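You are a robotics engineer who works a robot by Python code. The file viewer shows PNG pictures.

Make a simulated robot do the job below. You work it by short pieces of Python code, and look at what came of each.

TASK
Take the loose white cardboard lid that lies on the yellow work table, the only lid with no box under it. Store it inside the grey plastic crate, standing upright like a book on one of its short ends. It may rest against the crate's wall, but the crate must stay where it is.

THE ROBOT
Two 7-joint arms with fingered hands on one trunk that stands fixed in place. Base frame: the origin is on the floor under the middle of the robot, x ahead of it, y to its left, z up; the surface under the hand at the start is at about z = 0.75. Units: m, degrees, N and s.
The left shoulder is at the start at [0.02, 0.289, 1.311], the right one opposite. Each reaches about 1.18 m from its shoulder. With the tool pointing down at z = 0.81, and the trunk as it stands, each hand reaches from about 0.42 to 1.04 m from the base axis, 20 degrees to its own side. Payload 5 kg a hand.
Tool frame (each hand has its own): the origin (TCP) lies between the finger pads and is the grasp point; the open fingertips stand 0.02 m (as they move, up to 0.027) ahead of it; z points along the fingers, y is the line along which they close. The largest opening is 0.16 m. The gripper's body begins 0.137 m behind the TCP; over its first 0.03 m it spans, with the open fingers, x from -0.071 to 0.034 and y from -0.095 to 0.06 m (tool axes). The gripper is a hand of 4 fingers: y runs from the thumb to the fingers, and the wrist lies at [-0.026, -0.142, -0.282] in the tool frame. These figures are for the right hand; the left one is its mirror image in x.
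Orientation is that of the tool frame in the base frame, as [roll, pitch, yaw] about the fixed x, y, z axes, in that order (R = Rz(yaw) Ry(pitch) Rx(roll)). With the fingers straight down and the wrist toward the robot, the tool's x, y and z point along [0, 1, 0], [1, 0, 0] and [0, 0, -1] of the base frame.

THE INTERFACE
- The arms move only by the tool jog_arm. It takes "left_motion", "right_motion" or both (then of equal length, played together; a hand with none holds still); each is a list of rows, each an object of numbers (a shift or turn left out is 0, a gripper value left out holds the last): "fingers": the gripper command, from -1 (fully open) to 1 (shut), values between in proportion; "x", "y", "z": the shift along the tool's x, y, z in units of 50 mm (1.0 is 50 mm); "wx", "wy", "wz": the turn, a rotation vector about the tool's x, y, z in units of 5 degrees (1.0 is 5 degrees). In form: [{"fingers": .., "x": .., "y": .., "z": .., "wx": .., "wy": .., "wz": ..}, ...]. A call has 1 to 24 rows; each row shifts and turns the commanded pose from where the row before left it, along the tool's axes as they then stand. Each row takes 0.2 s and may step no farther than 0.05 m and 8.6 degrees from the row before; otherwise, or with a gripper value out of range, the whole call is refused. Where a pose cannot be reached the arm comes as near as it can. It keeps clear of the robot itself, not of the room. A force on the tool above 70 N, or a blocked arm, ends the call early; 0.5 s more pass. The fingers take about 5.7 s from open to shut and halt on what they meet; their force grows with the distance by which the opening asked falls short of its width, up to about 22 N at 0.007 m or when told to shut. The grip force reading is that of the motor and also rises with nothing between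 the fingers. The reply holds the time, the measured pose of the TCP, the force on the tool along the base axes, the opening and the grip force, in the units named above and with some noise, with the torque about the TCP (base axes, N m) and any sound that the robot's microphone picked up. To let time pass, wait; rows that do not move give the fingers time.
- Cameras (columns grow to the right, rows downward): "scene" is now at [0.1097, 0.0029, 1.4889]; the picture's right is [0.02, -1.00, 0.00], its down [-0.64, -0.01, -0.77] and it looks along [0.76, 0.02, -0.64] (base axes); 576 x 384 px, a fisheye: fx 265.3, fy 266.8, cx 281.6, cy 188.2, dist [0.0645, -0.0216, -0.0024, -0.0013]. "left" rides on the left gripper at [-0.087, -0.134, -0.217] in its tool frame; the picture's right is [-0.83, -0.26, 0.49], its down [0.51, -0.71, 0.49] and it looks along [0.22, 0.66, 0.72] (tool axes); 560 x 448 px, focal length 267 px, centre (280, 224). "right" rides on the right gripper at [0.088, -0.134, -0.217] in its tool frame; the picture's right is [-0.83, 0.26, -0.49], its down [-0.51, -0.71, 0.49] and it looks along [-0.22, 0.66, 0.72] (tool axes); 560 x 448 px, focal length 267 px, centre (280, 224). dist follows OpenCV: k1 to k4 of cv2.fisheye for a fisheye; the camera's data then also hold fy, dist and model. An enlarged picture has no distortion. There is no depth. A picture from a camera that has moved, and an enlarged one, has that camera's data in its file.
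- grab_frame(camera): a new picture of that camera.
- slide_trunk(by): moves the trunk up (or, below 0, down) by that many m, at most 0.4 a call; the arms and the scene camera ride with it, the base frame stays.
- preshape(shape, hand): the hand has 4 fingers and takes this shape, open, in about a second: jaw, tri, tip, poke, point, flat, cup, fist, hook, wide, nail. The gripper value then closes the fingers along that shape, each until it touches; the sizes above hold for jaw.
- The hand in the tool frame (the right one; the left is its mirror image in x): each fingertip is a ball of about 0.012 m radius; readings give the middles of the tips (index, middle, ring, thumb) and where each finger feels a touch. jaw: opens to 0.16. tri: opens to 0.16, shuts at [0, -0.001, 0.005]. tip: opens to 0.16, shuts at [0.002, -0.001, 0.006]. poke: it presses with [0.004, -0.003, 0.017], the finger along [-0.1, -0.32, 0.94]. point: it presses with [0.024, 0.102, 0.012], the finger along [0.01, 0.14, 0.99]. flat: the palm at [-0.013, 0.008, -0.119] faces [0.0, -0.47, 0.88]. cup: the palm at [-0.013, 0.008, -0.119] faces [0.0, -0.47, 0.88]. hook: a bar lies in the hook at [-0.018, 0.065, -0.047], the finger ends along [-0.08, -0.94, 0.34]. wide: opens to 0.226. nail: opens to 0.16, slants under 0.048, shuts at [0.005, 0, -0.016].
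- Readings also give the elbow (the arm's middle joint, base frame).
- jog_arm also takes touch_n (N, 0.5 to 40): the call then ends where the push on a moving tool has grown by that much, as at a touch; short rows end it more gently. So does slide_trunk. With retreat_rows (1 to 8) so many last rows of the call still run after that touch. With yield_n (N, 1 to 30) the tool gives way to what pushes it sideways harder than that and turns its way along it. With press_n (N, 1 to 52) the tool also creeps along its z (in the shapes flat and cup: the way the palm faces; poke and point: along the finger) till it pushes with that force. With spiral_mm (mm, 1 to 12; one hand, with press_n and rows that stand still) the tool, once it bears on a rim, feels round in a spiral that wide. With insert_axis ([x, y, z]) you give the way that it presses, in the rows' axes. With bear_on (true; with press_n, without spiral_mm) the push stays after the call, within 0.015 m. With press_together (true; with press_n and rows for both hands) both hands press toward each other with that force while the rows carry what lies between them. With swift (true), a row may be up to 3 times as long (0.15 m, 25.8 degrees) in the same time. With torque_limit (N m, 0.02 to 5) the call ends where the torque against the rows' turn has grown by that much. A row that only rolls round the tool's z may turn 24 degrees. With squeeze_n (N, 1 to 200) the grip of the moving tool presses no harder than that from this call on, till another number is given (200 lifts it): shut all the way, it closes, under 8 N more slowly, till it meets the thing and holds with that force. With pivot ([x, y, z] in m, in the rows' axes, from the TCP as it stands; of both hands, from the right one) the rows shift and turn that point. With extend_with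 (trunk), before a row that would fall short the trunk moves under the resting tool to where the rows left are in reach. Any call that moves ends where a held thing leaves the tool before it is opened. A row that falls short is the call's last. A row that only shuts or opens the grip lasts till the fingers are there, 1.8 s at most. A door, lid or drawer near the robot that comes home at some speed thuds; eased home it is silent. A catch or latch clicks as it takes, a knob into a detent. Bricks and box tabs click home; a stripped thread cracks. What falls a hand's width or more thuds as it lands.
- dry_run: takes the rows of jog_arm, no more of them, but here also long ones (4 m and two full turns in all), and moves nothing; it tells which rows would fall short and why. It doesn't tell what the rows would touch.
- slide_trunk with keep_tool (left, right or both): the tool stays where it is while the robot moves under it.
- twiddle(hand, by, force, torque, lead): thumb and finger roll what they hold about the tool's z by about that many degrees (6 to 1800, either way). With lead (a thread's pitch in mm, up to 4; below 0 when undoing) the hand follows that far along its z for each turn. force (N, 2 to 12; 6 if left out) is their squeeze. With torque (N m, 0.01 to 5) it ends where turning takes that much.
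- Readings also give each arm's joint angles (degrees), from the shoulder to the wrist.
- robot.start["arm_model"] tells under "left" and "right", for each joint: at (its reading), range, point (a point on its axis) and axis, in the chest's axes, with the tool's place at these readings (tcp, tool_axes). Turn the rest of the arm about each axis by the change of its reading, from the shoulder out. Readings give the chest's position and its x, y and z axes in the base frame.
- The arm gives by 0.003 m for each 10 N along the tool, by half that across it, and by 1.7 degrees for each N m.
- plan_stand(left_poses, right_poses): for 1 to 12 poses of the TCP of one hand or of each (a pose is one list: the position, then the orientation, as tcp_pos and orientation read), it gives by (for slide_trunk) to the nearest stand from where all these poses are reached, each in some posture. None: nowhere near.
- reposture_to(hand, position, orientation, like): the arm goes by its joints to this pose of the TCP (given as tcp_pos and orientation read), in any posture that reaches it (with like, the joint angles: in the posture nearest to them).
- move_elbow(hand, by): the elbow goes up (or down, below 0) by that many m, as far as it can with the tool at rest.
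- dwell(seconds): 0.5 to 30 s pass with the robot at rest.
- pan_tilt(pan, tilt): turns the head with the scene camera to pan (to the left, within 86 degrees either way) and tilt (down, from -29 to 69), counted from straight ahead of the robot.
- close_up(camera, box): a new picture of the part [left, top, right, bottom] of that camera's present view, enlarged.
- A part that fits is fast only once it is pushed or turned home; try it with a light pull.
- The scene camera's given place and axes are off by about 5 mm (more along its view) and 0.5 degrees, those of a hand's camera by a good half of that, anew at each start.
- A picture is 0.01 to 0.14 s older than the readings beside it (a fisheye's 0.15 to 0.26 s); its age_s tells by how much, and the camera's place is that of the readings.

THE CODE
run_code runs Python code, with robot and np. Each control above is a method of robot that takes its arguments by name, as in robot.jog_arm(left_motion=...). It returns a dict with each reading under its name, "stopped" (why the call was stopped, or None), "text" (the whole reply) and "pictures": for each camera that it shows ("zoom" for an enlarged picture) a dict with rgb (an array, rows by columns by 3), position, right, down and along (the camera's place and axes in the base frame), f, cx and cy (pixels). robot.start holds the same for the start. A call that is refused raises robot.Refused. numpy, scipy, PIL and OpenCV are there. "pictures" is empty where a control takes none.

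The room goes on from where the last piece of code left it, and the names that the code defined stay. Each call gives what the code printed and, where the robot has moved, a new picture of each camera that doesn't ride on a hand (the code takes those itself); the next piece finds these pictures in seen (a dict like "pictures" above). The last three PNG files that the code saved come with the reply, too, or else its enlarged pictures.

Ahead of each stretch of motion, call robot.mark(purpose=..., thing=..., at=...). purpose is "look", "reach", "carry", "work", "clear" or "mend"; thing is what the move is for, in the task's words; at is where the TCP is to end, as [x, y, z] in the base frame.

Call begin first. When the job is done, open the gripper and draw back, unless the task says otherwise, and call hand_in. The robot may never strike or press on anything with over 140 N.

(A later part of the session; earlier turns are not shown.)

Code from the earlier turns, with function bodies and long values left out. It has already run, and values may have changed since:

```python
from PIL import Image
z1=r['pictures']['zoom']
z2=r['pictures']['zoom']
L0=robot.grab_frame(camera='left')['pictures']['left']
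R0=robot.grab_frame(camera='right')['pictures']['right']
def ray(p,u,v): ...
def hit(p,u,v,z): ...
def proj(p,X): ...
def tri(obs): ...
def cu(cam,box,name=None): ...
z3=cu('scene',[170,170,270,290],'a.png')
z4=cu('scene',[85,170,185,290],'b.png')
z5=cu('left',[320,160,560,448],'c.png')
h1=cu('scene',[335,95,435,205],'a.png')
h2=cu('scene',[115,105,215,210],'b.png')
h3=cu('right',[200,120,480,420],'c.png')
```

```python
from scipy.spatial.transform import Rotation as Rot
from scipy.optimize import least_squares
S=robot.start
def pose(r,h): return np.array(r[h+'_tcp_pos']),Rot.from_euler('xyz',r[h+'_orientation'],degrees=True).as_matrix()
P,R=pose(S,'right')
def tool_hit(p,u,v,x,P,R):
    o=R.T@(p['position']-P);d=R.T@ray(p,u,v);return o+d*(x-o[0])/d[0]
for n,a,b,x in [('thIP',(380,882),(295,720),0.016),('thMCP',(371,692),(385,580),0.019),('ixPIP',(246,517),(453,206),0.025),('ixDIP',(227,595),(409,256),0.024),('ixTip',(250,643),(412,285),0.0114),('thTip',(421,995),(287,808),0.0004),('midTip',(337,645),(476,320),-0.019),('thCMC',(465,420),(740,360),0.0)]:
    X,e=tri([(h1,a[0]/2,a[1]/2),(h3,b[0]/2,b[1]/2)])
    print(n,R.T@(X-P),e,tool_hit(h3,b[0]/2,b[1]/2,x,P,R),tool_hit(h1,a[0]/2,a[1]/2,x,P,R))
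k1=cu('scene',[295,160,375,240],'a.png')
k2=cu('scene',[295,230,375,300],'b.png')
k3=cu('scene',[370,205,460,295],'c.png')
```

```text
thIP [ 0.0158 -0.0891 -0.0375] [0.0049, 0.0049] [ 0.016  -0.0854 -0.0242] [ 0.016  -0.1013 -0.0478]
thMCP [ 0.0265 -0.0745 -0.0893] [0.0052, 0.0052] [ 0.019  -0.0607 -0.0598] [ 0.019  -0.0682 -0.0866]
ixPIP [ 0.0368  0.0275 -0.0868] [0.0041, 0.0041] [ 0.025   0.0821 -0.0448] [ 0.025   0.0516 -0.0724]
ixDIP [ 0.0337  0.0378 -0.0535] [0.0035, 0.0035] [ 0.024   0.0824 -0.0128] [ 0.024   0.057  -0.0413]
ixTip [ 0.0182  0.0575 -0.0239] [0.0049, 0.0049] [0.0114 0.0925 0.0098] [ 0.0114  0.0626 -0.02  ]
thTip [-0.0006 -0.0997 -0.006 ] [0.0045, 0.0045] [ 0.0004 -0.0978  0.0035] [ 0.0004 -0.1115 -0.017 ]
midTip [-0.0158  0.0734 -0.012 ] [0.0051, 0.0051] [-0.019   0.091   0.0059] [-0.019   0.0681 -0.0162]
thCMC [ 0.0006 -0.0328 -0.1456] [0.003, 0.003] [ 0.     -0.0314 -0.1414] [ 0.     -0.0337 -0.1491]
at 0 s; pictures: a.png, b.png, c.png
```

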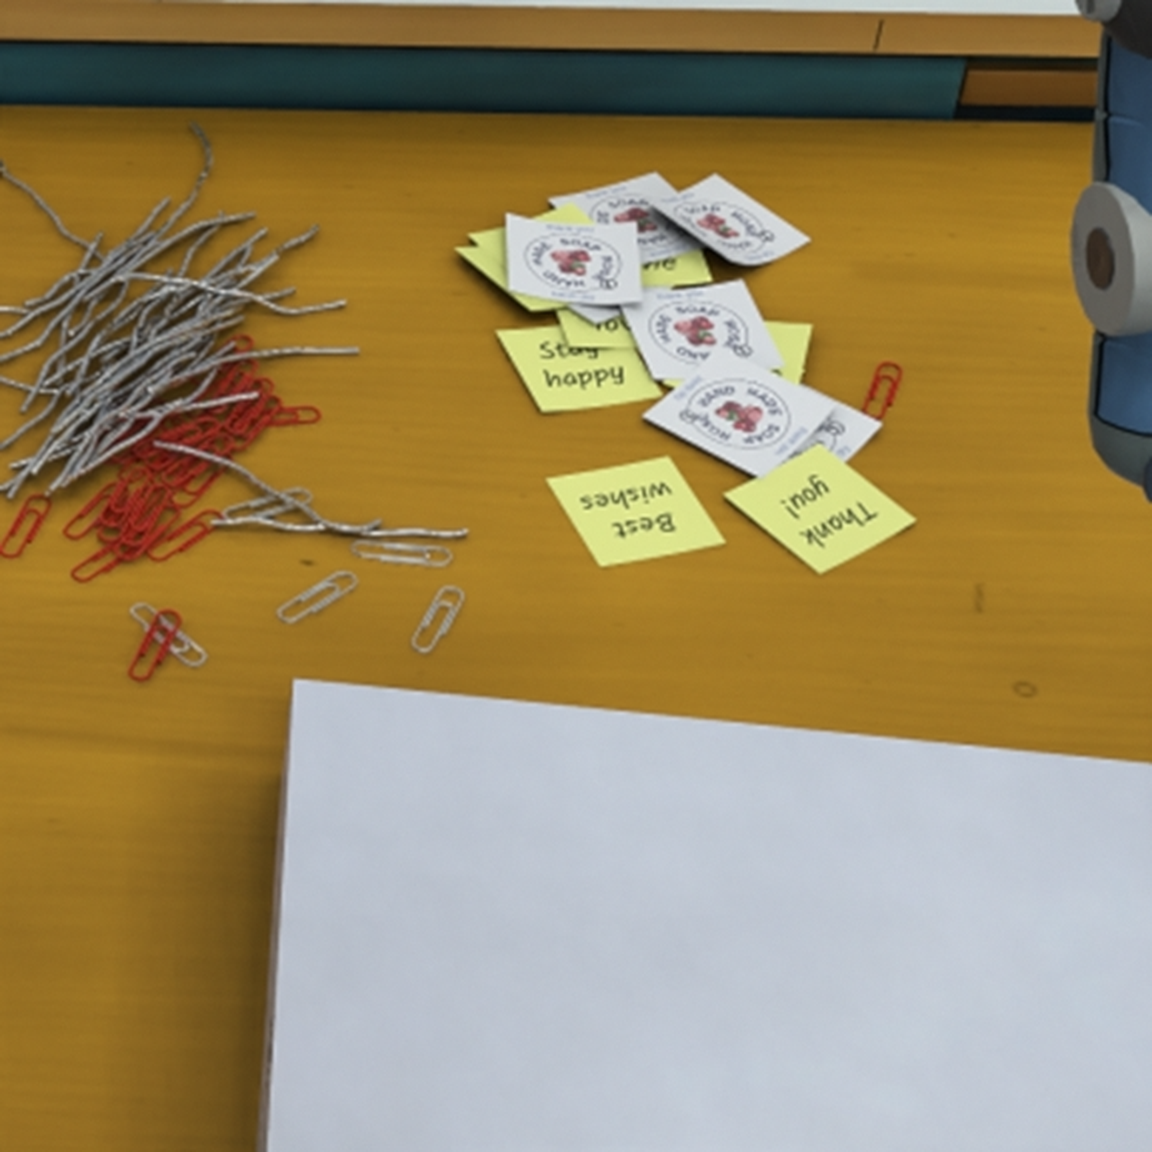

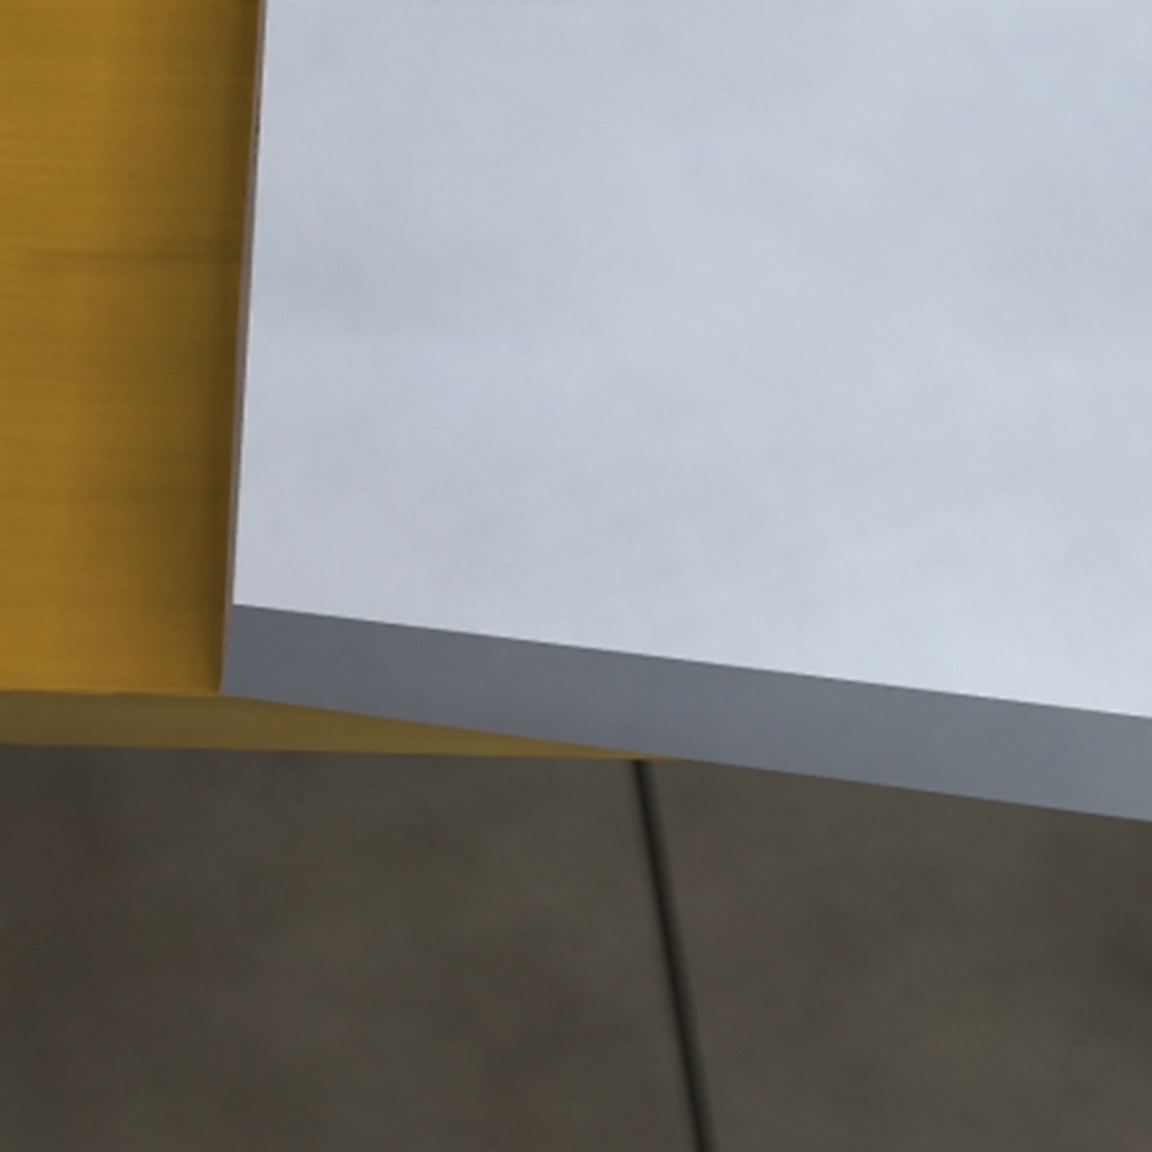

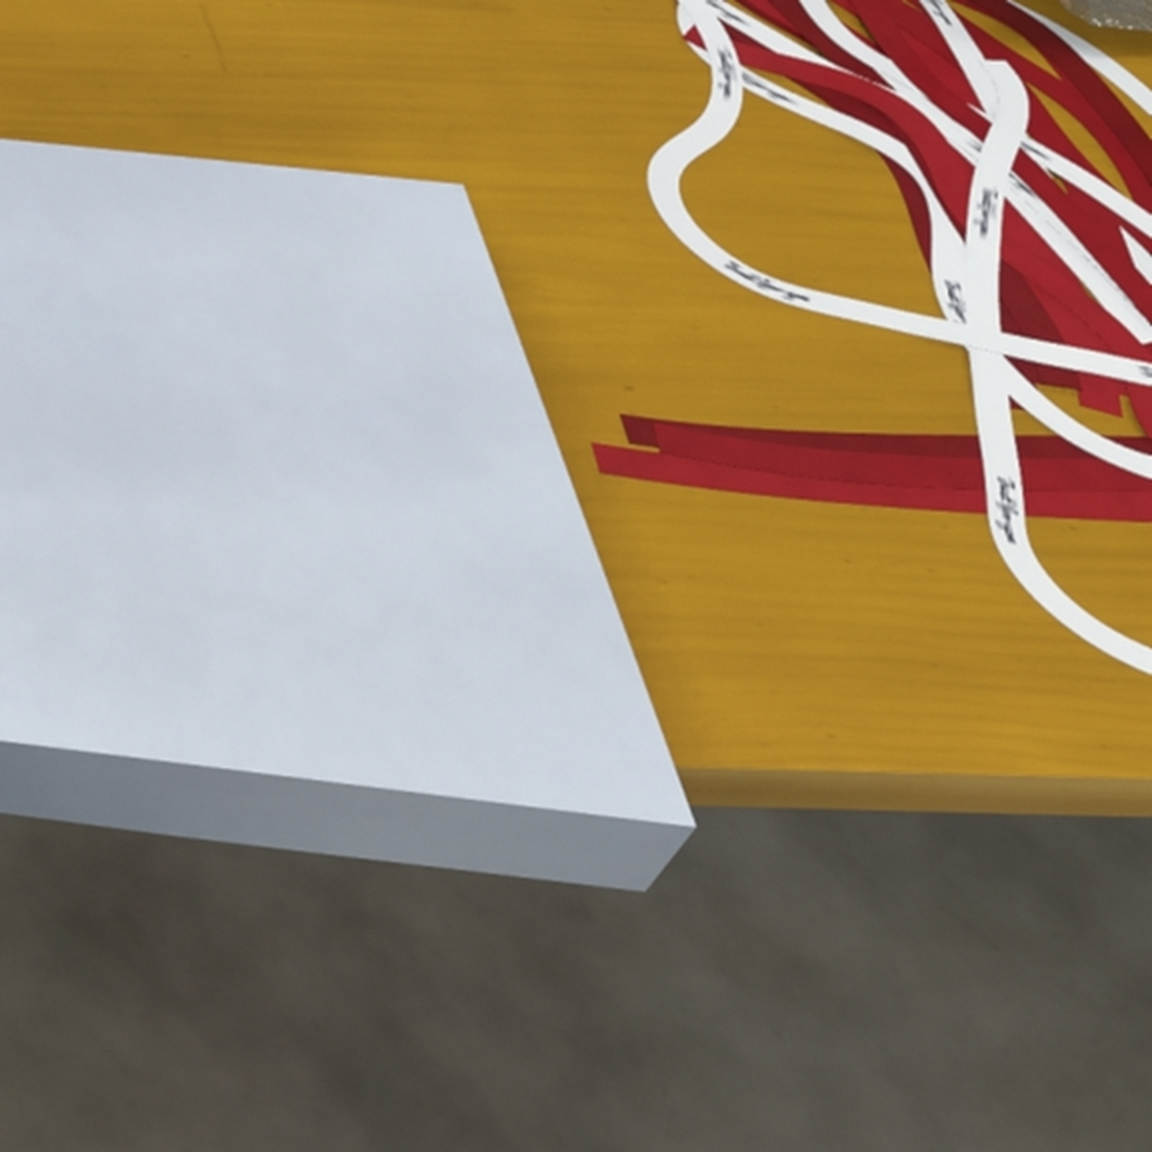

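```python
PL,RL=pose(S,'left')
def corr(p,c):
    # c: 3 shift + 3 rot in camera axes
    B=np.array([p['right'],p['down'],p['along']]).T
    q=dict(p); q['position']=p['position']+B@c[:3]
    B2=B@Rot.from_rotvec(c[3:6]).as_matrix()
    q['right'],q['down'],q['along']=B2.T
    return q
camof={id(x):0 for x in (z1,z2,z3,z4,h1,h2,k1,k2,k3)}
camof.update({id(h3):1,id(R0):1,id(z5):2,id(L0):2})
tablepts=[[(k1,547,478),(h3,222,348)],[(k1,668,457),(h3,273,360)],[(k1,725,544),(h3,268,408)],[(k1,603,566),(h3,216,397)],
 [(k1,724,495),(h3,281,389)],[(k1,915,520),(h3,339,434)],[(k1,821,573),(h3,291,438)],[(k1,1024,689),(h3,329,524)],
 [(z3,1048,668),(z5,1016,381)],[(z3,1094,688),(z5,1077,379)],[(k1,542,411),(L0,1069,171),(h3,240,324)],[(k3,592,443),(R0,640,852)]]
floorpts=[[(z3,637,464),(z5,553,381)],[(z3,694,464),(z5,595,358)],[(z3,683,511),(z5,618,397)],[(z3,621,509),(z5,575,419)],
 [(z3,586,648),(z5,650,547)],[(z3,650,650),(z5,702,524)],[(z3,638,707),(z5,733,574)],[(z3,569,705),(z5,680,598)],
 [(z4,686,572),(z5,128,772)],[(z4,743,573),(z5,163,761)],[(z4,718,620),(z5,172,815)],[(z4,657,619),(z5,135,827)]]
ftR=np.array(S['right_fingertips']);ftL=np.array(S['left_fingertips'])
known=[(P+R@ftR[0],[(h1,250,643),(h3,412,285)]),(P+R@ftR[1],[(h1,337,645),(h3,476,320)]),(P+R@ftR[3],[(h1,421,995),(h3,287,808)]),
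 (PL+RL@ftL[0],[(h2,951,632),(z5,225,165)]),(PL+RL@ftL[1],[(h2,865,632),(z5,160,205)]),(PL+RL@ftL[3],[(h2,730,995),(z5,368,728)])]
def lidpts(l,zt):
    cx,cy,a,Lg,W,H=l; u=np.array([np.cos(a),np.sin(a),0]);v=np.array([-np.sin(a),np.cos(a),0]);c=np.array([cx,cy,zt+H])
    d=dict(FL=c+u*W/2+v*Lg/2,FR=c+u*W/2-v*Lg/2,NL=c-u*W/2+v*Lg/2,NR=c-u*W/2-v*Lg/2)
    for k in list(d): d[k+'b']=d[k]-[0,0,H]
    return d
lidobs=dict(FL=[(k1,294,679),(h3,28,404)],FR=[(k3,464,185),(h3,526,729)],NL=[(k2,233,604)],NLb=[(k2,222,693)],NR=[(k3,696,826)],NRb=[(k3,646,891)])
def res(x):
    C=x[:18].reshape(3,6);zt,zf=x[18:20];l=x[20:26];xy=x[26:].reshape(-1,2);out=[]
    def add(X,obs,s):
        for p,u,v in obs:
            out.extend((proj(corr(p,C[camof[id(p)]]),X)-[u/2,v/2])/p['f']/s)
    for i,o in enumerate(tablepts): add([*xy[i],zt+0.001],o,0.0015)
    for i,o in enumerate(floorpts): add([*xy[len(tablepts)+i],zf],o,0.0015)
    for X,o in known: add(X,o,0.004)
    d=lidpts(l,zt)
    for k,o in lidobs.items(): add(d[k],o,0.001)
    for i,s in enumerate((1,0.6,0.6)):
        out.extend(C[i,:3]/(s*np.array([0.004,0.004,0.007])));out.extend(C[i,3:]/(s*0.007))
    return np.array(out)
xy0=[hit(o[0][0],o[0][1]/2,o[0][2]/2,0.76)[:2] for o in tablepts+floorpts]
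x0=np.r_[np.zeros(18),0.75,0.76,0.66,-0.28,-0.11,0.38,0.27,0.04,np.ravel(xy0)]
sol=least_squares(res,x0);x=sol.x
sd=np.sqrt(np.diag(np.linalg.inv(sol.jac.T@sol.jac)))
print(sol.cost,len(sol.fun));print(x[:18].reshape(3,6));print(x[18:26],sd[18:26])
C=x[:18].reshape(3,6);zt,zf=x[18:20];lid=x[20:26]
print(lidpts(lid,zt))
print('edge',hit(corr(k2,C[0]),0,689/2,zt),hit(corr(k3,C[0]),1150/2,777/2,zt),hit(corr(z3,C[0]),1150/2,964/2,zt),hit(corr(z4,C[0]),0,819/2,zt))
for n,b,xx in [('thIP',(295,720),0.016),('thMCP',(385,580),0.019),('ixPIP',(453,206),0.026),('ixDIP',(409,256),0.025),('thCMC',(740,360),0.0)]:
    print(n,tool_hit(corr(h3,C[1]),b[0]/2,b[1]/2,xx,P,R))
for n,a,b in [('thIP',(380,882),(295,720)),('thMCP',(371,692),(385,580)),('ixPIP',(246,517),(453,206)),('ixDIP',(227,595),(409,256))]:
    X,e=tri([(corr(h1,C[0]),a[0]/2,a[1]/2),(corr(h3,C[1]),b[0]/2,b[1]/2)]);print(n,R.T@(X-P),e)
print('rim FR',tri([(corr(z3,C[0]),868/2,117/2),(corr(z5,C[2]),650/2,76/2)]))
print('post FR',tri([(corr(z3,C[0]),821/2,157/2),(corr(z5,C[2]),623/2,123/2)]))
```

```text
20.203932099352873 156
[[-0.0034  0.0022  0.0051 -0.0043 -0.0054 -0.0027]
 [ 0.0008 -0.0011  0.0045  0.0023  0.0032  0.0012]
 [-0.0031 -0.0014  0.011  -0.0023 -0.0047  0.0034]]
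[ 0.7493  0.7608  0.6655 -0.277  -0.1123  0.3791  0.2703  0.0378] [0.0028 0.0029 0.0013 0.0017 0.0025 0.0019 0.0012 0.0011]
{'FL': array([ 0.821 , -0.1037,  0.7871]), 'FR': array([ 0.7785, -0.4805,  0.7871]), 'NL': array([ 0.5524, -0.0734,  0.7871]), 'NR': array([ 0.5099, -0.4502,  0.7871]), 'FLb': array([ 0.821 , -0.1037,  0.7493]), 'FRb': array([ 0.7785, -0.4805,  0.7493]), 'NLb': array([ 0.5524, -0.0734,  0.7493]), 'NRb': array([ 0.5099, -0.4502,  0.7493])}
edge [ 0.5523 -0.0218  0.7493] [ 0.5534 -0.6318  0.7493] [0.5522 0.0262 0.7493] [0.5509 0.7918 0.7493]
thIP [ 0.016  -0.0817 -0.0255]
thMCP [ 0.019  -0.0577 -0.0607]
ixPIP [ 0.026   0.0781 -0.05  ]
ixDIP [ 0.025   0.0785 -0.0192]
thCMC [ 0.     -0.0288 -0.1406]
thIP [ 0.0162 -0.0821 -0.027 ] [0.0003, 0.0003]
thMCP [ 0.0267 -0.0664 -0.079 ] [0.0004, 0.0004]
ixPIP [ 0.0266  0.0752 -0.0522] [0.0003, 0.0003]
ixDIP [ 0.0272  0.0728 -0.0247] [0.0005, 0.0005]
rim FR (array([0.805 , 0.1424, 0.9176]), [0.001, 0.001])
post FR (array([0.8   , 0.1606, 0.9024]), [0.0, 0.0])
at 0 s; pictures: none, as the robot has not moved
```

```python
a3,a4,a5=corr(z3,C[0]),corr(z4,C[0]),corr(z5,C[2])
zr=0.918
for n,p,u,v,z in [('near rim inner R',a3,700,729,zr),('near rim inner mid',a3,0,715,zr),('near rim inner L',a4,230,627,zr),('near rim outer',a3,700,755,zr),
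 ('right rim inner near',a3,745,705,zr),('right rim inner far',a3,858,135,zr),('right rim outer',a3,780,700,zr),('left rim inner near',a4,215,615,zr),('left inner far',a4,620,115,zr),
 ('far rim',a3,500,104,zr),('floor far',a3,500,394,zf),('floor far L',a4,900,356,zf),('floor left',a4,600,600,zf),('floor left',a4,720,410,zf),('floor right',a5,900,555,zf),('floor right',a5,1100,835,zf),('floor near',a5,1050,885,zf),('floor near',a5,1110,858,zf),('floor far',a5,500,330,zf),('bottom near',a3,400,1032,zt),
 ('hole far',a5,670,320,zf),('hole near',a5,1013,789,zf),('hole near',a5,945,810,zf)]:
    print(n,hit(p,u/2,v/2,z))
def rows_from(poses,P0,R0,fing=None):
    rows=[];p,Rm=P0,R0
    for i,(q,Q) in enumerate(poses):
        d=Rm.T@(q-p)/0.05;w=np.degrees(Rot.from_matrix(Rm.T@Q).as_rotvec())/5
        r=dict(x=float(d[0]),y=float(d[1]),z=float(d[2]),wx=float(w[0]),wy=float(w[1]),wz=float(w[2]))
        if fing is not None and fing[i] is not None: r['fingers']=float(fing[i])
        rows.append(r);p,Rm=q,Q
    return rows
def Rax(ax,deg): 
    ax=np.array(ax,float);return Rot.from_rotvec(ax/np.linalg.norm(ax)*np.radians(deg)).as_matrix()
X,Y,Z=np.eye(3)
Rdown=np.array([Y,X,-Z]).T
yaw=np.degrees(lid[2]);Rl=Rax(Z,yaw);u_,v_=Rl[:,0],Rl[:,1]
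lp=lidpts(lid,zt)
Rhook=Rl@Rax(Y,12)@Rdown
farmid=(lp['FL']+lp['FR'])/2
Phook=farmid+u_*0.032;Phook[2]=0.772;Phook=Phook-Rhook@ftR[1]
print('hook',Phook,[Phook+Rhook@t for t in ftR])
Ppull=Phook-u_*0.062
Rsup=np.array([-Y,-Z,X]).T
Rg=Rl@Rax(Y,-20)@Rsup
Pg=lp['NR']-u_*0.045+v_*0.10+u_*0.047
Ppre=Pg-u_*0.10-Z*0.02
rv=Rot.from_matrix(Rg@Rhook.T).as_rotvec();print(rv,np.degrees(np.linalg.norm(rv)))
if rv[0]<0: rv=rv/np.linalg.norm(rv)*(np.linalg.norm(rv)-2*np.pi)
Rend=Rax(Y,-5)@Rax(Z,90)@Rax(X,-90)@Rax(Y,-20)@Rsup
print(Pg,Ppre,Rend)
way=[(Phook,Rhook),(Ppull,Rhook),(Ppull+[0.005,0,0.06],Rhook)]
for t,q in [(1/3,[0.58,-0.31,0.88]),(2/3,[0.46,-0.33,0.85]),(1,Ppre)]:
    way.append((np.array(q),Rot.from_rotvec(rv*t).as_matrix()@Rhook))
way+=[(Pg,Rg),(Pg+Z*0.1,Rg)]
r2=Rot.from_matrix(Rend@Rg.T).as_rotvec();print(r2,np.degrees(np.linalg.norm(r2)))
way+=[(np.array([0.56,-0.25,1.12]),Rot.from_rotvec(r2*.5).as_matrix()@Rg),(np.array([0.57,-0.05,1.24]),Rend)]
rr=rows_from(way,P,R)
print(robot.dry_run(right_motion=rr)['text'])
```

```text
near rim inner R [0.523  0.1551 0.918 ]
near rim inner mid [0.5222 0.3608 0.918 ]
near rim inner L [0.5235 0.5878 0.918 ]
near rim outer [0.514  0.1534 0.918 ]
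right rim inner near [0.5318 0.1434 0.918 ]
right rim inner far [0.7949 0.1443 0.918 ]
right rim outer [0.5338 0.1334 0.918 ]
left rim inner near [0.5282 0.5961 0.918 ]
left inner far [0.7976 0.5964 0.918 ]
far rim [0.8099 0.2846 0.918 ]
floor far [0.8067 0.3132 0.7608]
floor far L [0.8063 0.5271 0.7608]
floor left [0.6563 0.5976 0.7608]
floor left [0.7684 0.5984 0.7608]
floor right [0.6305 0.1578 0.7608]
floor right [0.5318 0.1627 0.7608]
floor near [0.5237 0.1866 0.7608]
floor near [0.5257 0.1647 0.7608]
floor far [0.8094 0.2595 0.7608]
bottom near [0.5198 0.2784 0.7493]
hole far [0.7681 0.1771 0.7608]
hole near [0.5501 0.1774 0.7608]
hole near [0.5506 0.202  0.7608]
hook [ 0.7459 -0.2669  0.7969] [array([ 0.834 , -0.2654,  0.7733]), array([ 0.8316, -0.2957,  0.772 ]), array([ 0.8317, -0.3244,  0.7777]), array([ 0.6548, -0.2562,  0.8134])]
[ 2.3561 -0.2657 -2.0611] 179.99999999999997
[ 0.5231 -0.351   0.7871] [ 0.4237 -0.3398  0.7671] [[-0.0872  0.9361 -0.3407]
 [-0.      0.342   0.9397]
 [ 0.9962  0.0819 -0.0298]]
[-1.3592 -1.2146  1.2455] 126.4931953207809
every row is in reach
right fingertips at the last pose, as now bent (base frame): [[0.65, -0.015, 1.259], [0.654, -0.014, 1.23], [0.659, -0.019, 1.201], [0.48, -0.08, 1.233]]
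at 0 s; pictures: scene
```

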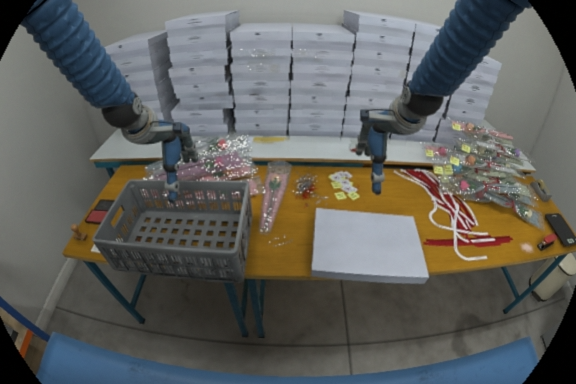

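```python
way2=way+[(np.array([0.56,0.262,1.23]),Rend),(np.array([0.511,0.262,1.039]),Rend),(np.array([0.51,0.10,1.06]),Rend)]
print(robot.dry_run(right_motion=rows_from(way2,P,R))['text'])
PLpark=np.array([0.64,0.69,1.06]);RLpark=Rax(Z,-65)@RL
print(robot.dry_run(left_motion=rows_from([(PLpark,RLpark)],PL,RL))['text'])
```

```text
every row is in reach
right fingertips at the last pose, as now bent (base frame): [[0.591, 0.135, 1.079], [0.594, 0.136, 1.05], [0.599, 0.131, 1.021], [0.42, 0.07, 1.053]]
every row is in reach
left fingertips at the last pose, as now bent (base frame): [[0.667, 0.603, 1.056], [0.695, 0.615, 1.055], [0.722, 0.626, 1.061], [0.6, 0.775, 1.058]]
at 0 s; pictures: scene
```

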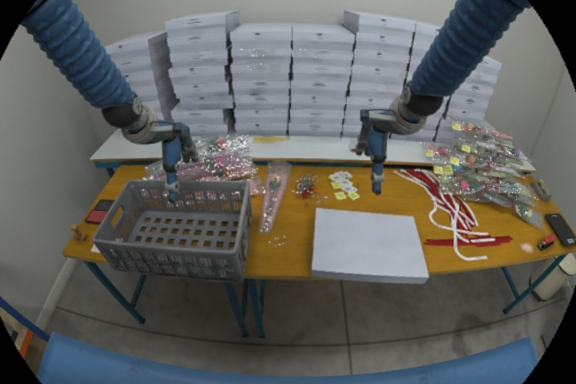

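```python
from scipy.interpolate import PchipInterpolator
from scipy.spatial.transform import Slerp
cmd={'right':(P.copy(),R.copy()),'left':(PL.copy(),RL.copy())}
def path(h,wps,n=None,vmax=0.04,wmax=7.0,ease=True):
    ps=np.array([cmd[h][0]]+[np.array(w[0],float) for w in wps]);Rs=Rot.from_matrix([cmd[h][1]]+[w[1] for w in wps])
    seg=[max(np.linalg.norm(ps[i+1]-ps[i])/vmax,np.degrees((Rs[i].inv()*Rs[i+1]).magnitude())/wmax,1e-3) for i in range(len(wps))]
    T=np.r_[0,np.cumsum(seg)];f=PchipInterpolator(T,ps);sl=Slerp(T,Rs)
    if n is None: n=int(np.ceil(T[-1]))+(2 if ease else 0)
    w=np.ones(n)
    if ease and n>=4: w[0]=w[-1]=0.35;w[1]=w[-2]=0.75
    t=np.minimum(np.cumsum(w)/w.sum()*T[-1],T[-1])
    return [(f(a),sl(a).as_matrix()) for a in t]
last=S
def show(r,hs=('right',)):
    print('t',r['time'],'stopped',r['stopped'])
    for h in hs:
        print({k[len(h)+1:]:v for k,v in r.items() if k.startswith(h+'_')})
        p,Q=pose(r,h);print(' err',p-cmd[h][0],np.degrees(Rot.from_matrix(Q@cmd[h][1].T).as_rotvec()))
    print({k:v for k,v in r.items() if not k.startswith(('left_','right_')) and k not in('text','pictures','time','stopped','chest axes')})
def go(right=None,left=None,rf=None,lf=None,**kw):
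    global last
    a={}
    if right: a['right_motion']=rows_from(right,*cmd['right'],rf)
    if left: a['left_motion']=rows_from(left,*cmd['left'],lf)
    r=robot.jog_arm(**a,**kw);last=r
    hs=[]
    for h,pp in (('right',right),('left',left)):
        if pp:
            cmd[h]=pose(r,h) if r['stopped'] else pp[-1];hs.append(h)
    show(r,hs);return r
def gf(cam,name=None):
    p=robot.grab_frame(camera=cam)['pictures'][cam]
    if name: Image.fromarray(p['rgb']).resize((p['rgb'].shape[1]*2,p['rgb'].shape[0]*2),Image.LANCZOS).save(name)
    return p
robot.mark(purpose='reach',thing='white cardboard lid',at=Phook.tolist())
r=go(path('right',[(Phook+Z*0.06,Rhook),(Phook,Rhook)],vmax=0.035))
g=gf('right','a.png');q=cu('scene',[290,170,450,305],'b.png')
```

```text
t 3.1 stopped None
{'tcp_pos': [0.7455, -0.2692, 0.7974], 'orientation': [-168.2, -0.1, 83.7], 'wrist_force': [0.2, 0.8, -0.3], 'ft_torque': [-0.01, -0.03, 0.04], 'width': 0.1597, 'gripper_force': 0.1, 'shape': 'jaw', 'fingertips': [[0.0114, 0.0904, 0.0049], [-0.019, 0.0916, 0.006], [-0.0475, 0.0937, -0.0003], [0.0004, -0.0931, 0.0029]], 'joint angles': [114.5, -2.6, -2.6, 88.8, 2.6, -0.2, 5.7], 'elbow': [0.4415, -0.269, 1.4655]}
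 err [-0.0004 -0.0023  0.0005] [ 0.0772 -0.2099  0.1343]
{"right joints allow a turn about the tool's z of": [20.0, -100.0], 'trunk travel left (down, up)': [-0.313, 0.377], 'chest position': [0.0115, 0.001, 1.3109], 'head pan, tilt': [1.3, 39.6]}
at 3 s; pictures: scene, a.png, b.png
```

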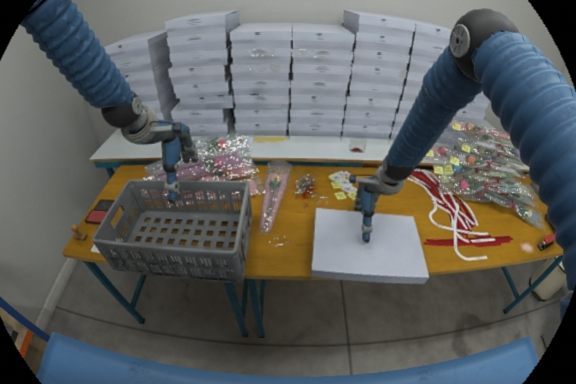

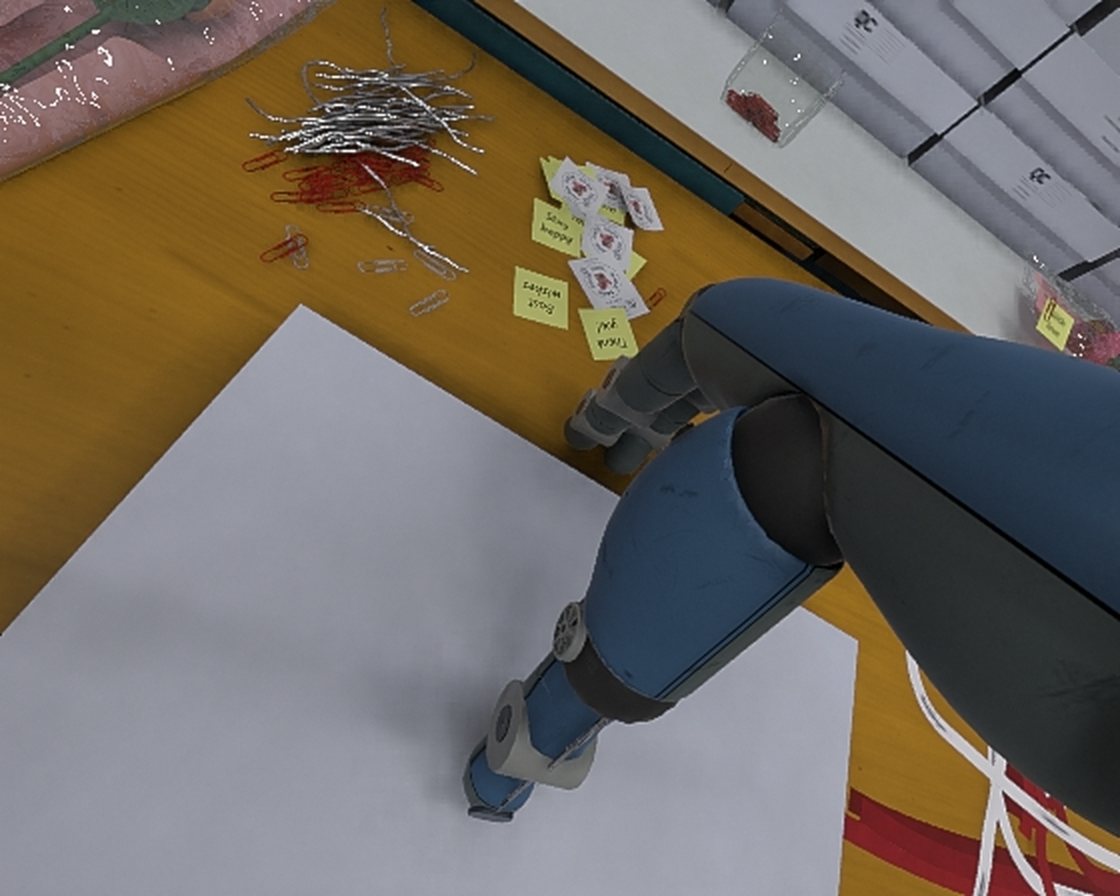

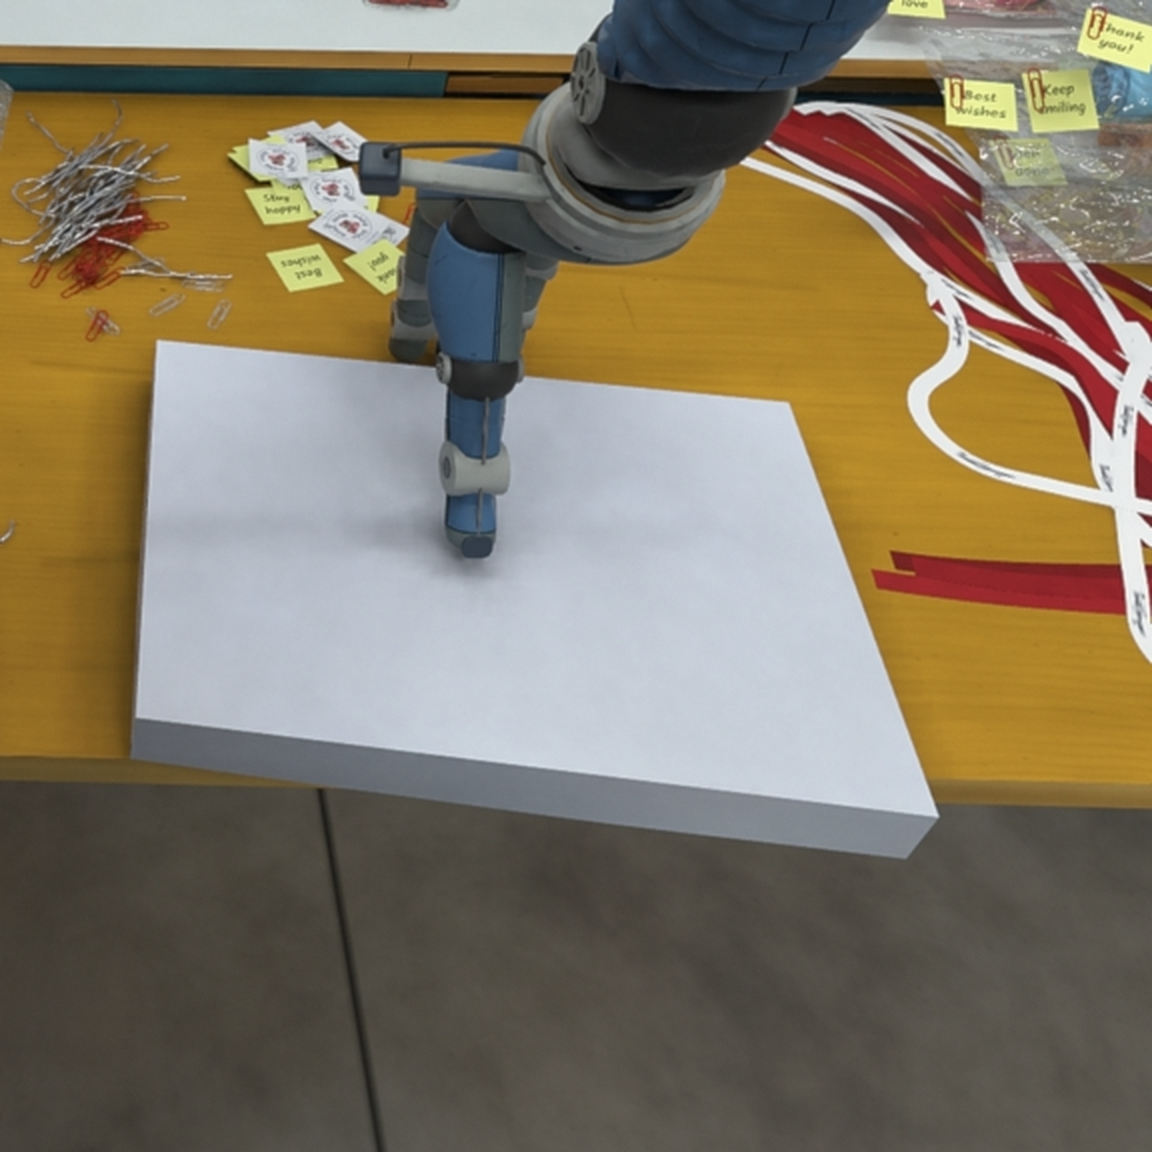

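```python
gc=corr(g,C[1]);print(hit(gc,301/2,304/2,0.787),hit(gc,858/2,640/2,0.787))
robot.mark(purpose='work',thing='white cardboard lid',at=Ppull.tolist())
r=go(path('right',[(Ppull,Rhook)],vmax=0.011))
g=gf('right','a.png');q=cu('scene',[290,180,450,315],'b.png')
```

```text
[ 0.8202 -0.1053  0.787 ] [ 0.7787 -0.4817  0.787 ]
t 5.2 stopped None
{'tcp_pos': [0.6833, -0.2614, 0.7974], 'orientation': [-168.2, 0.0, 83.8], 'wrist_force': [0.7, 1.7, -0.2], 'ft_torque': [0.0, -0.05, 0.02], 'width': 0.1597, 'gripper_force': 0.1, 'shape': 'jaw', 'fingertips': [[0.01, 0.092, 0.0047], [-0.019, 0.0916, 0.006], [-0.0475, 0.0937, -0.0003], [0.0004, -0.0931, 0.0029]], 'touch': [[0.0117, 0.0748, -0.0075], None, None, None], 'joint angles': [118.0, -3.5, -2.0, 100.4, 3.1, 7.9, 6.1], 'elbow': [0.4286, -0.2611, 1.4901]}
 err [-0.001  -0.0014  0.0005] [-0.022  -0.1988  0.2344]
{"right joints allow a turn about the tool's z of": [20.0, -130.0], 'trunk travel left (down, up)': [-0.313, 0.377], 'chest position': [0.0111, 0.0011, 1.3109], 'head pan, tilt': [1.3, 39.6]}
at 5 s; pictures: scene, a.png, b.png
```

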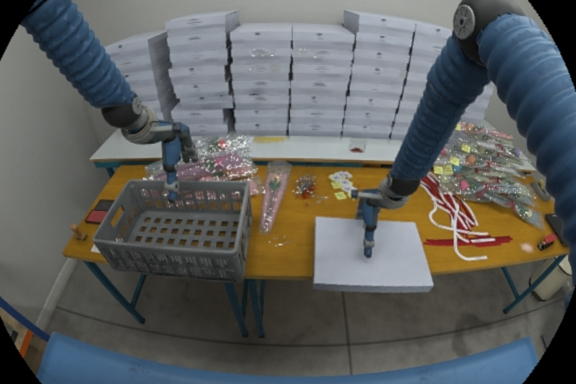

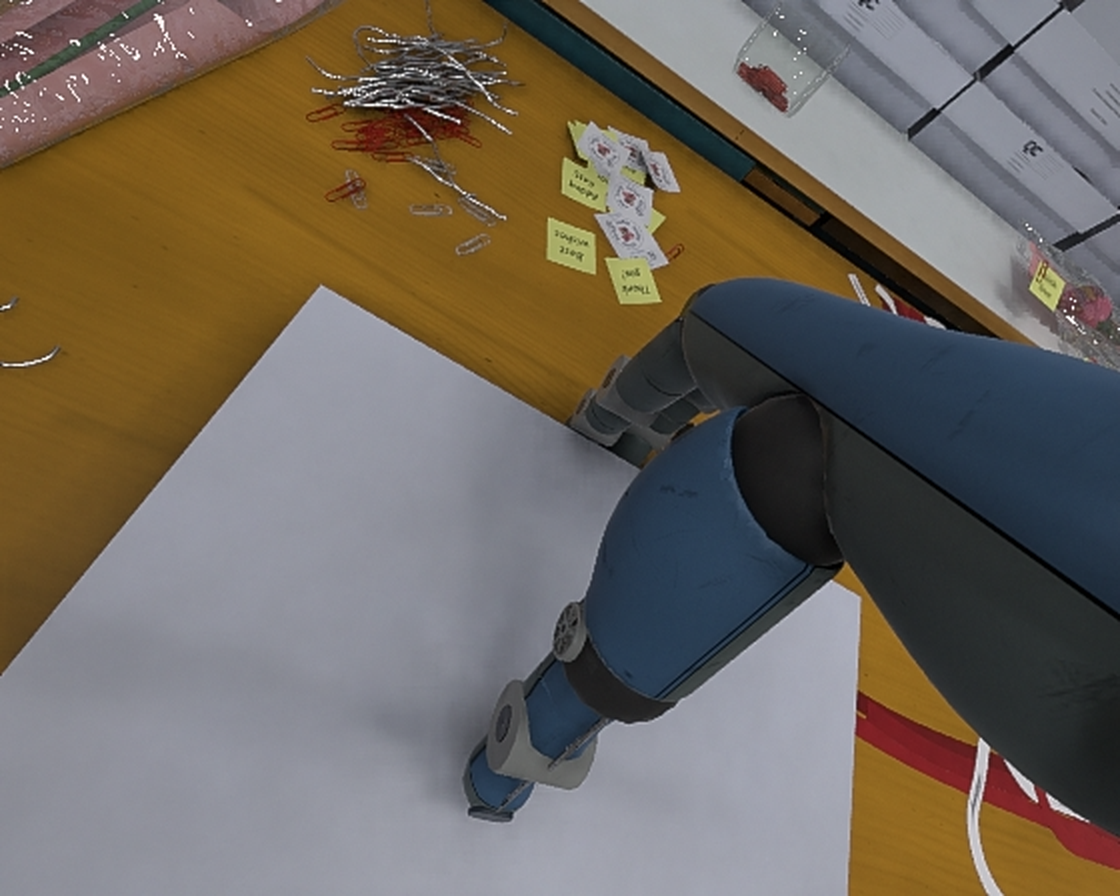

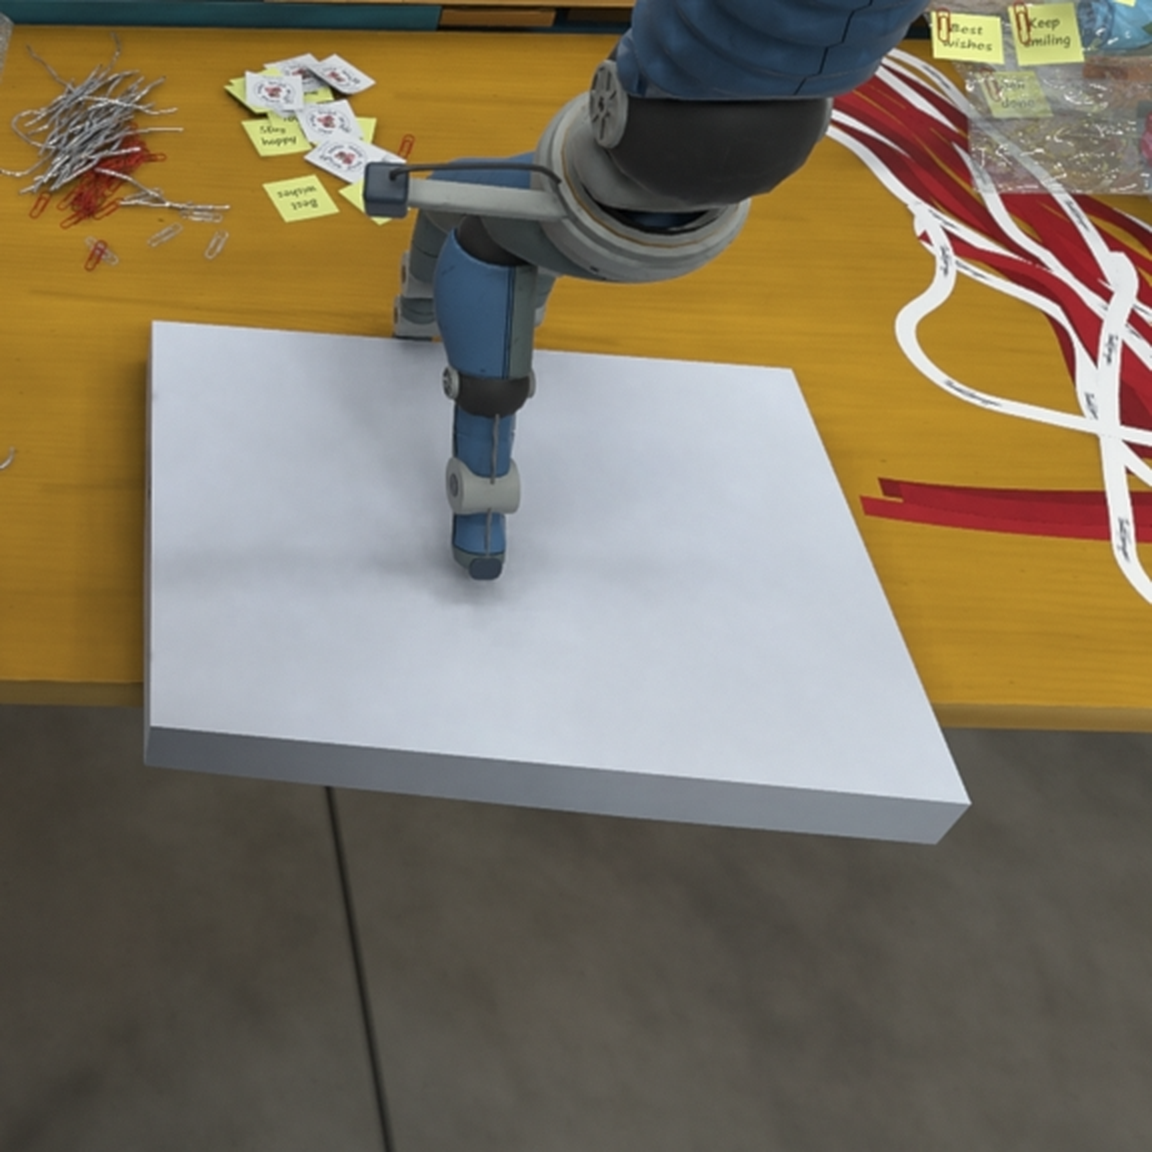

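```python
qc=corr(q,C[0]);gc=corr(g,C[1])
ob=[('FL',qc,152,321),('FR',qc,792,369),('NR',qc,971,803),('NL',qc,150,726),('NLb',qc,144,764),('NRb',qc,936,844),('FL',gc,321,285),('FR',gc,861,597)]
def rl(x):
    d=lidpts([*x,*lid[3:]],zt);return np.concatenate([(proj(p,d[k])-[u/2,v/2])/p['f']*1000 for k,p,u,v in ob])
s=least_squares(rl,lid[:3]);print(s.x,np.degrees(s.x[2]),s.fun)
lid2=np.r_[s.x,lid[3:]];lp=lidpts(lid2,zt);print(lp)
Rl=Rax(Z,np.degrees(lid2[2]));u_,v_=Rl[:,0],Rl[:,1]
E=lp['NR']+v_*0.10;print('edge at grasp',E)
Rg=Rl@Rax(Y,-20)@Rsup
rv=Rot.from_matrix(Rg@Rhook.T).as_rotvec()
if rv[0]<0: rv=rv/np.linalg.norm(rv)*(np.linalg.norm(rv)-2*np.pi)
print(rv,np.degrees(np.linalg.norm(rv)))
Rsw=lambda t:Rot.from_rotvec(rv*t).as_matrix()@Rhook
def handsph(w):
    h=w/2+0.012;o=[]
    for xx in (0.011,-0.019,-0.048):
        o+=[(xx,h,0.01,0.015),(xx,0.04+(h-0.012)*0.47,-0.048,0.016),(xx,0.05,-0.1,0.02)]
    o+=[(0,-h,0.008,0.015),(0,-0.025-(h-0.012)*0.72,-0.025,0.017),(0,-0.04-(h-0.012)*0.33,-0.079,0.022),(-0.026,-0.08,-0.2,0.06),(-0.026,-0.142,-0.282,0.06),(0.088,-0.134,-0.217,0.03),(-0.05,-0.01,-0.14,0.035),(0.005,-0.01,-0.14,0.035)]
    return np.array(o)
def boxd(pts,c,Rb,half):
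    d=np.abs((pts-c)@Rb)-half
    return np.linalg.norm(np.maximum(d,0),axis=1)+np.minimum(d.max(1),0)
def clear(pp,ws):
    for (p,Q),w in zip(pp,ws):
        sp=handsph(w);pts=p+sp[:,:3]@Q.T
        print(p,round(w,3),'lid %.3f'%(boxd(pts,np.array([*lid2[:2],0.768]),Rl,np.array([0.135,0.19,0.019]))-sp[:,3]).min(),'table %.3f'%(boxd(pts,np.array([0.852,0,0.70]),np.eye(3),np.array([0.3,1,0.05]))-sp[:,3]).min(),'wrist',pts[-4])
wp=[(Ppull+[0.006,0,0.022],Rsw(0.0)),(Ppull+[0.0,0,0.06],Rsw(0.05)),([0.57,-0.29,0.89],Rsw(0.35)),([0.46,-0.325,0.86],Rsw(0.62)),([0.42,-0.34,0.80],Rsw(0.84))]
pp=path('right',wp,n=24,vmax=0.03,wmax=8)
clear(pp,np.linspace(0.16,0.08,24))
rr=rows_from(pp,*cmd['right']);print([round(5*np.linalg.norm([a['wx'],a['wy'],a['wz']]),1) for a in rr])
print(robot.dry_run(right_motion=rr)['text'])
```

```text
[ 0.625  -0.2782 -0.0768] -4.40183005023492 [ 1.3265  1.5553  0.9016  1.7818  1.1981  4.2543  0.6821  2.6497  0.5135
  3.571   2.0921  2.5928  1.0426 -5.0709 -0.458  -2.6257]
{'FL': array([ 0.7743, -0.0996,  0.7871]), 'FR': array([ 0.7452, -0.4776,  0.7871]), 'NL': array([ 0.5048, -0.0789,  0.7871]), 'NR': array([ 0.4757, -0.4569,  0.7871]), 'FLb': array([ 0.7743, -0.0996,  0.7493]), 'FRb': array([ 0.7452, -0.4776,  0.7493]), 'NLb': array([ 0.5048, -0.0789,  0.7493]), 'NRb': array([ 0.4757, -0.4569,  0.7493])}
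edge at grasp [ 0.4834 -0.3572  0.7871]
[ 2.3431 -0.2222 -2.0456] 178.66653417388432
[ 0.6878 -0.26    0.8058] 0.16 lid -0.003 table 0.012 wrist [ 0.6052 -0.2768  1.1112]
[ 0.69   -0.26    0.8258] 0.157 lid 0.000 table 0.031 wrist [ 0.6065 -0.2814  1.1307]
[ 0.6855 -0.26    0.8542] 0.153 lid 0.019 table 0.056 wrist [ 0.5974 -0.2999  1.1558]
[ 0.6782 -0.2606  0.8636] 0.15 lid 0.024 table 0.061 wrist [ 0.5836 -0.3204  1.16  ]
[ 0.667  -0.2628  0.871 ] 0.146 lid 0.026 table 0.063 wrist [ 0.5642 -0.3418  1.16  ]
[ 0.6527 -0.2663  0.8771] 0.143 lid 0.027 table 0.064 wrist [ 0.5402 -0.3631  1.157 ]
[ 0.6361 -0.2708  0.882 ] 0.139 lid 0.027 table 0.064 wrist [ 0.5127 -0.3836  1.1511]
[ 0.6183 -0.2759  0.8857] 0.136 lid 0.026 table 0.063 wrist [ 0.4828 -0.4026  1.1425]
[ 0.6001 -0.2812  0.8883] 0.132 lid 0.024 table 0.061 wrist [ 0.4516 -0.4197  1.1314]
[ 0.5824 -0.2864  0.8897] 0.129 lid 0.021 table 0.058 wrist [ 0.4202 -0.4342  1.1182]
[ 0.5662 -0.2911  0.8899] 0.125 lid 0.018 table 0.055 wrist [ 0.3897 -0.4457  1.1028]
[ 0.5492 -0.2962  0.8885] 0.122 lid 0.013 table 0.050 wrist [ 0.3582 -0.4549  1.0852]
[ 0.5312 -0.3017  0.8855] 0.118 lid 0.007 table 0.044 wrist [ 0.3255 -0.4618  1.0656]
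[ 0.5129 -0.3074  0.8812] 0.115 lid 0.001 table 0.043 wrist [ 0.2928 -0.4663  1.0445]
[ 0.4954 -0.3131  0.8759] 0.111 lid -0.006 table 0.049 wrist [ 0.2612 -0.4679  1.0226]
[ 0.4795 -0.3183  0.8699] 0.108 lid -0.012 table 0.058 wrist [ 0.2317 -0.4664  1.0004]
[ 0.4661 -0.3229  0.8636] 0.104 lid -0.005 table 0.065 wrist [ 0.2055 -0.4617  0.9784]
[ 0.4557 -0.3265  0.857 ] 0.101 lid -0.004 table 0.070 wrist [ 0.1834 -0.4537  0.9571]
[ 0.4464 -0.3298  0.8487] 0.097 lid -0.001 table 0.073 wrist [ 0.1635 -0.4432  0.9352]
[ 0.4379 -0.3329  0.8387] 0.094 lid -0.001 table 0.075 wrist [ 0.1457 -0.4303  0.9128]
[ 0.4306 -0.3356  0.8273] 0.09 lid 0.002 table 0.079 wrist [ 0.1306 -0.4153  0.8905]
[ 0.4246 -0.3379  0.8147] 0.087 lid 0.011 table 0.082 wrist [ 0.1184 -0.3985  0.8688]
[ 0.4212 -0.3394  0.8048] 0.083 lid 0.016 table 0.085 wrist [ 0.1114 -0.3847  0.8531]
[ 0.42 -0.34  0.8 ] 0.08 lid 0.018 table 0.087 wrist [ 0.1089 -0.378   0.846 ]
[np.float64(0.0), np.float64(1.5), np.float64(6.2), np.float64(6.9), np.float64(7.1), np.float64(7.1), np.float64(7.1), np.float64(7.1), np.float64(7.1), np.float64(7.1), np.float64(7.1), np.float64(7.1), np.float64(7.1), np.float64(7.1), np.float64(7.1), np.float64(7.1), np.float64(7.1), np.float64(7.1), np.float64(7.1), np.float64(7.1), np.float64(7.1), np.float64(7.1), np.float64(5.3), np.float64(2.5)]
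every row is in reach
right fingertips at the last pose, as now bent (base frame): [[0.458, -0.374, 0.724], [0.452, -0.346, 0.713], [0.44, -0.323, 0.7], [0.388, -0.316, 0.885]]
at 5 s; pictures: scene
```

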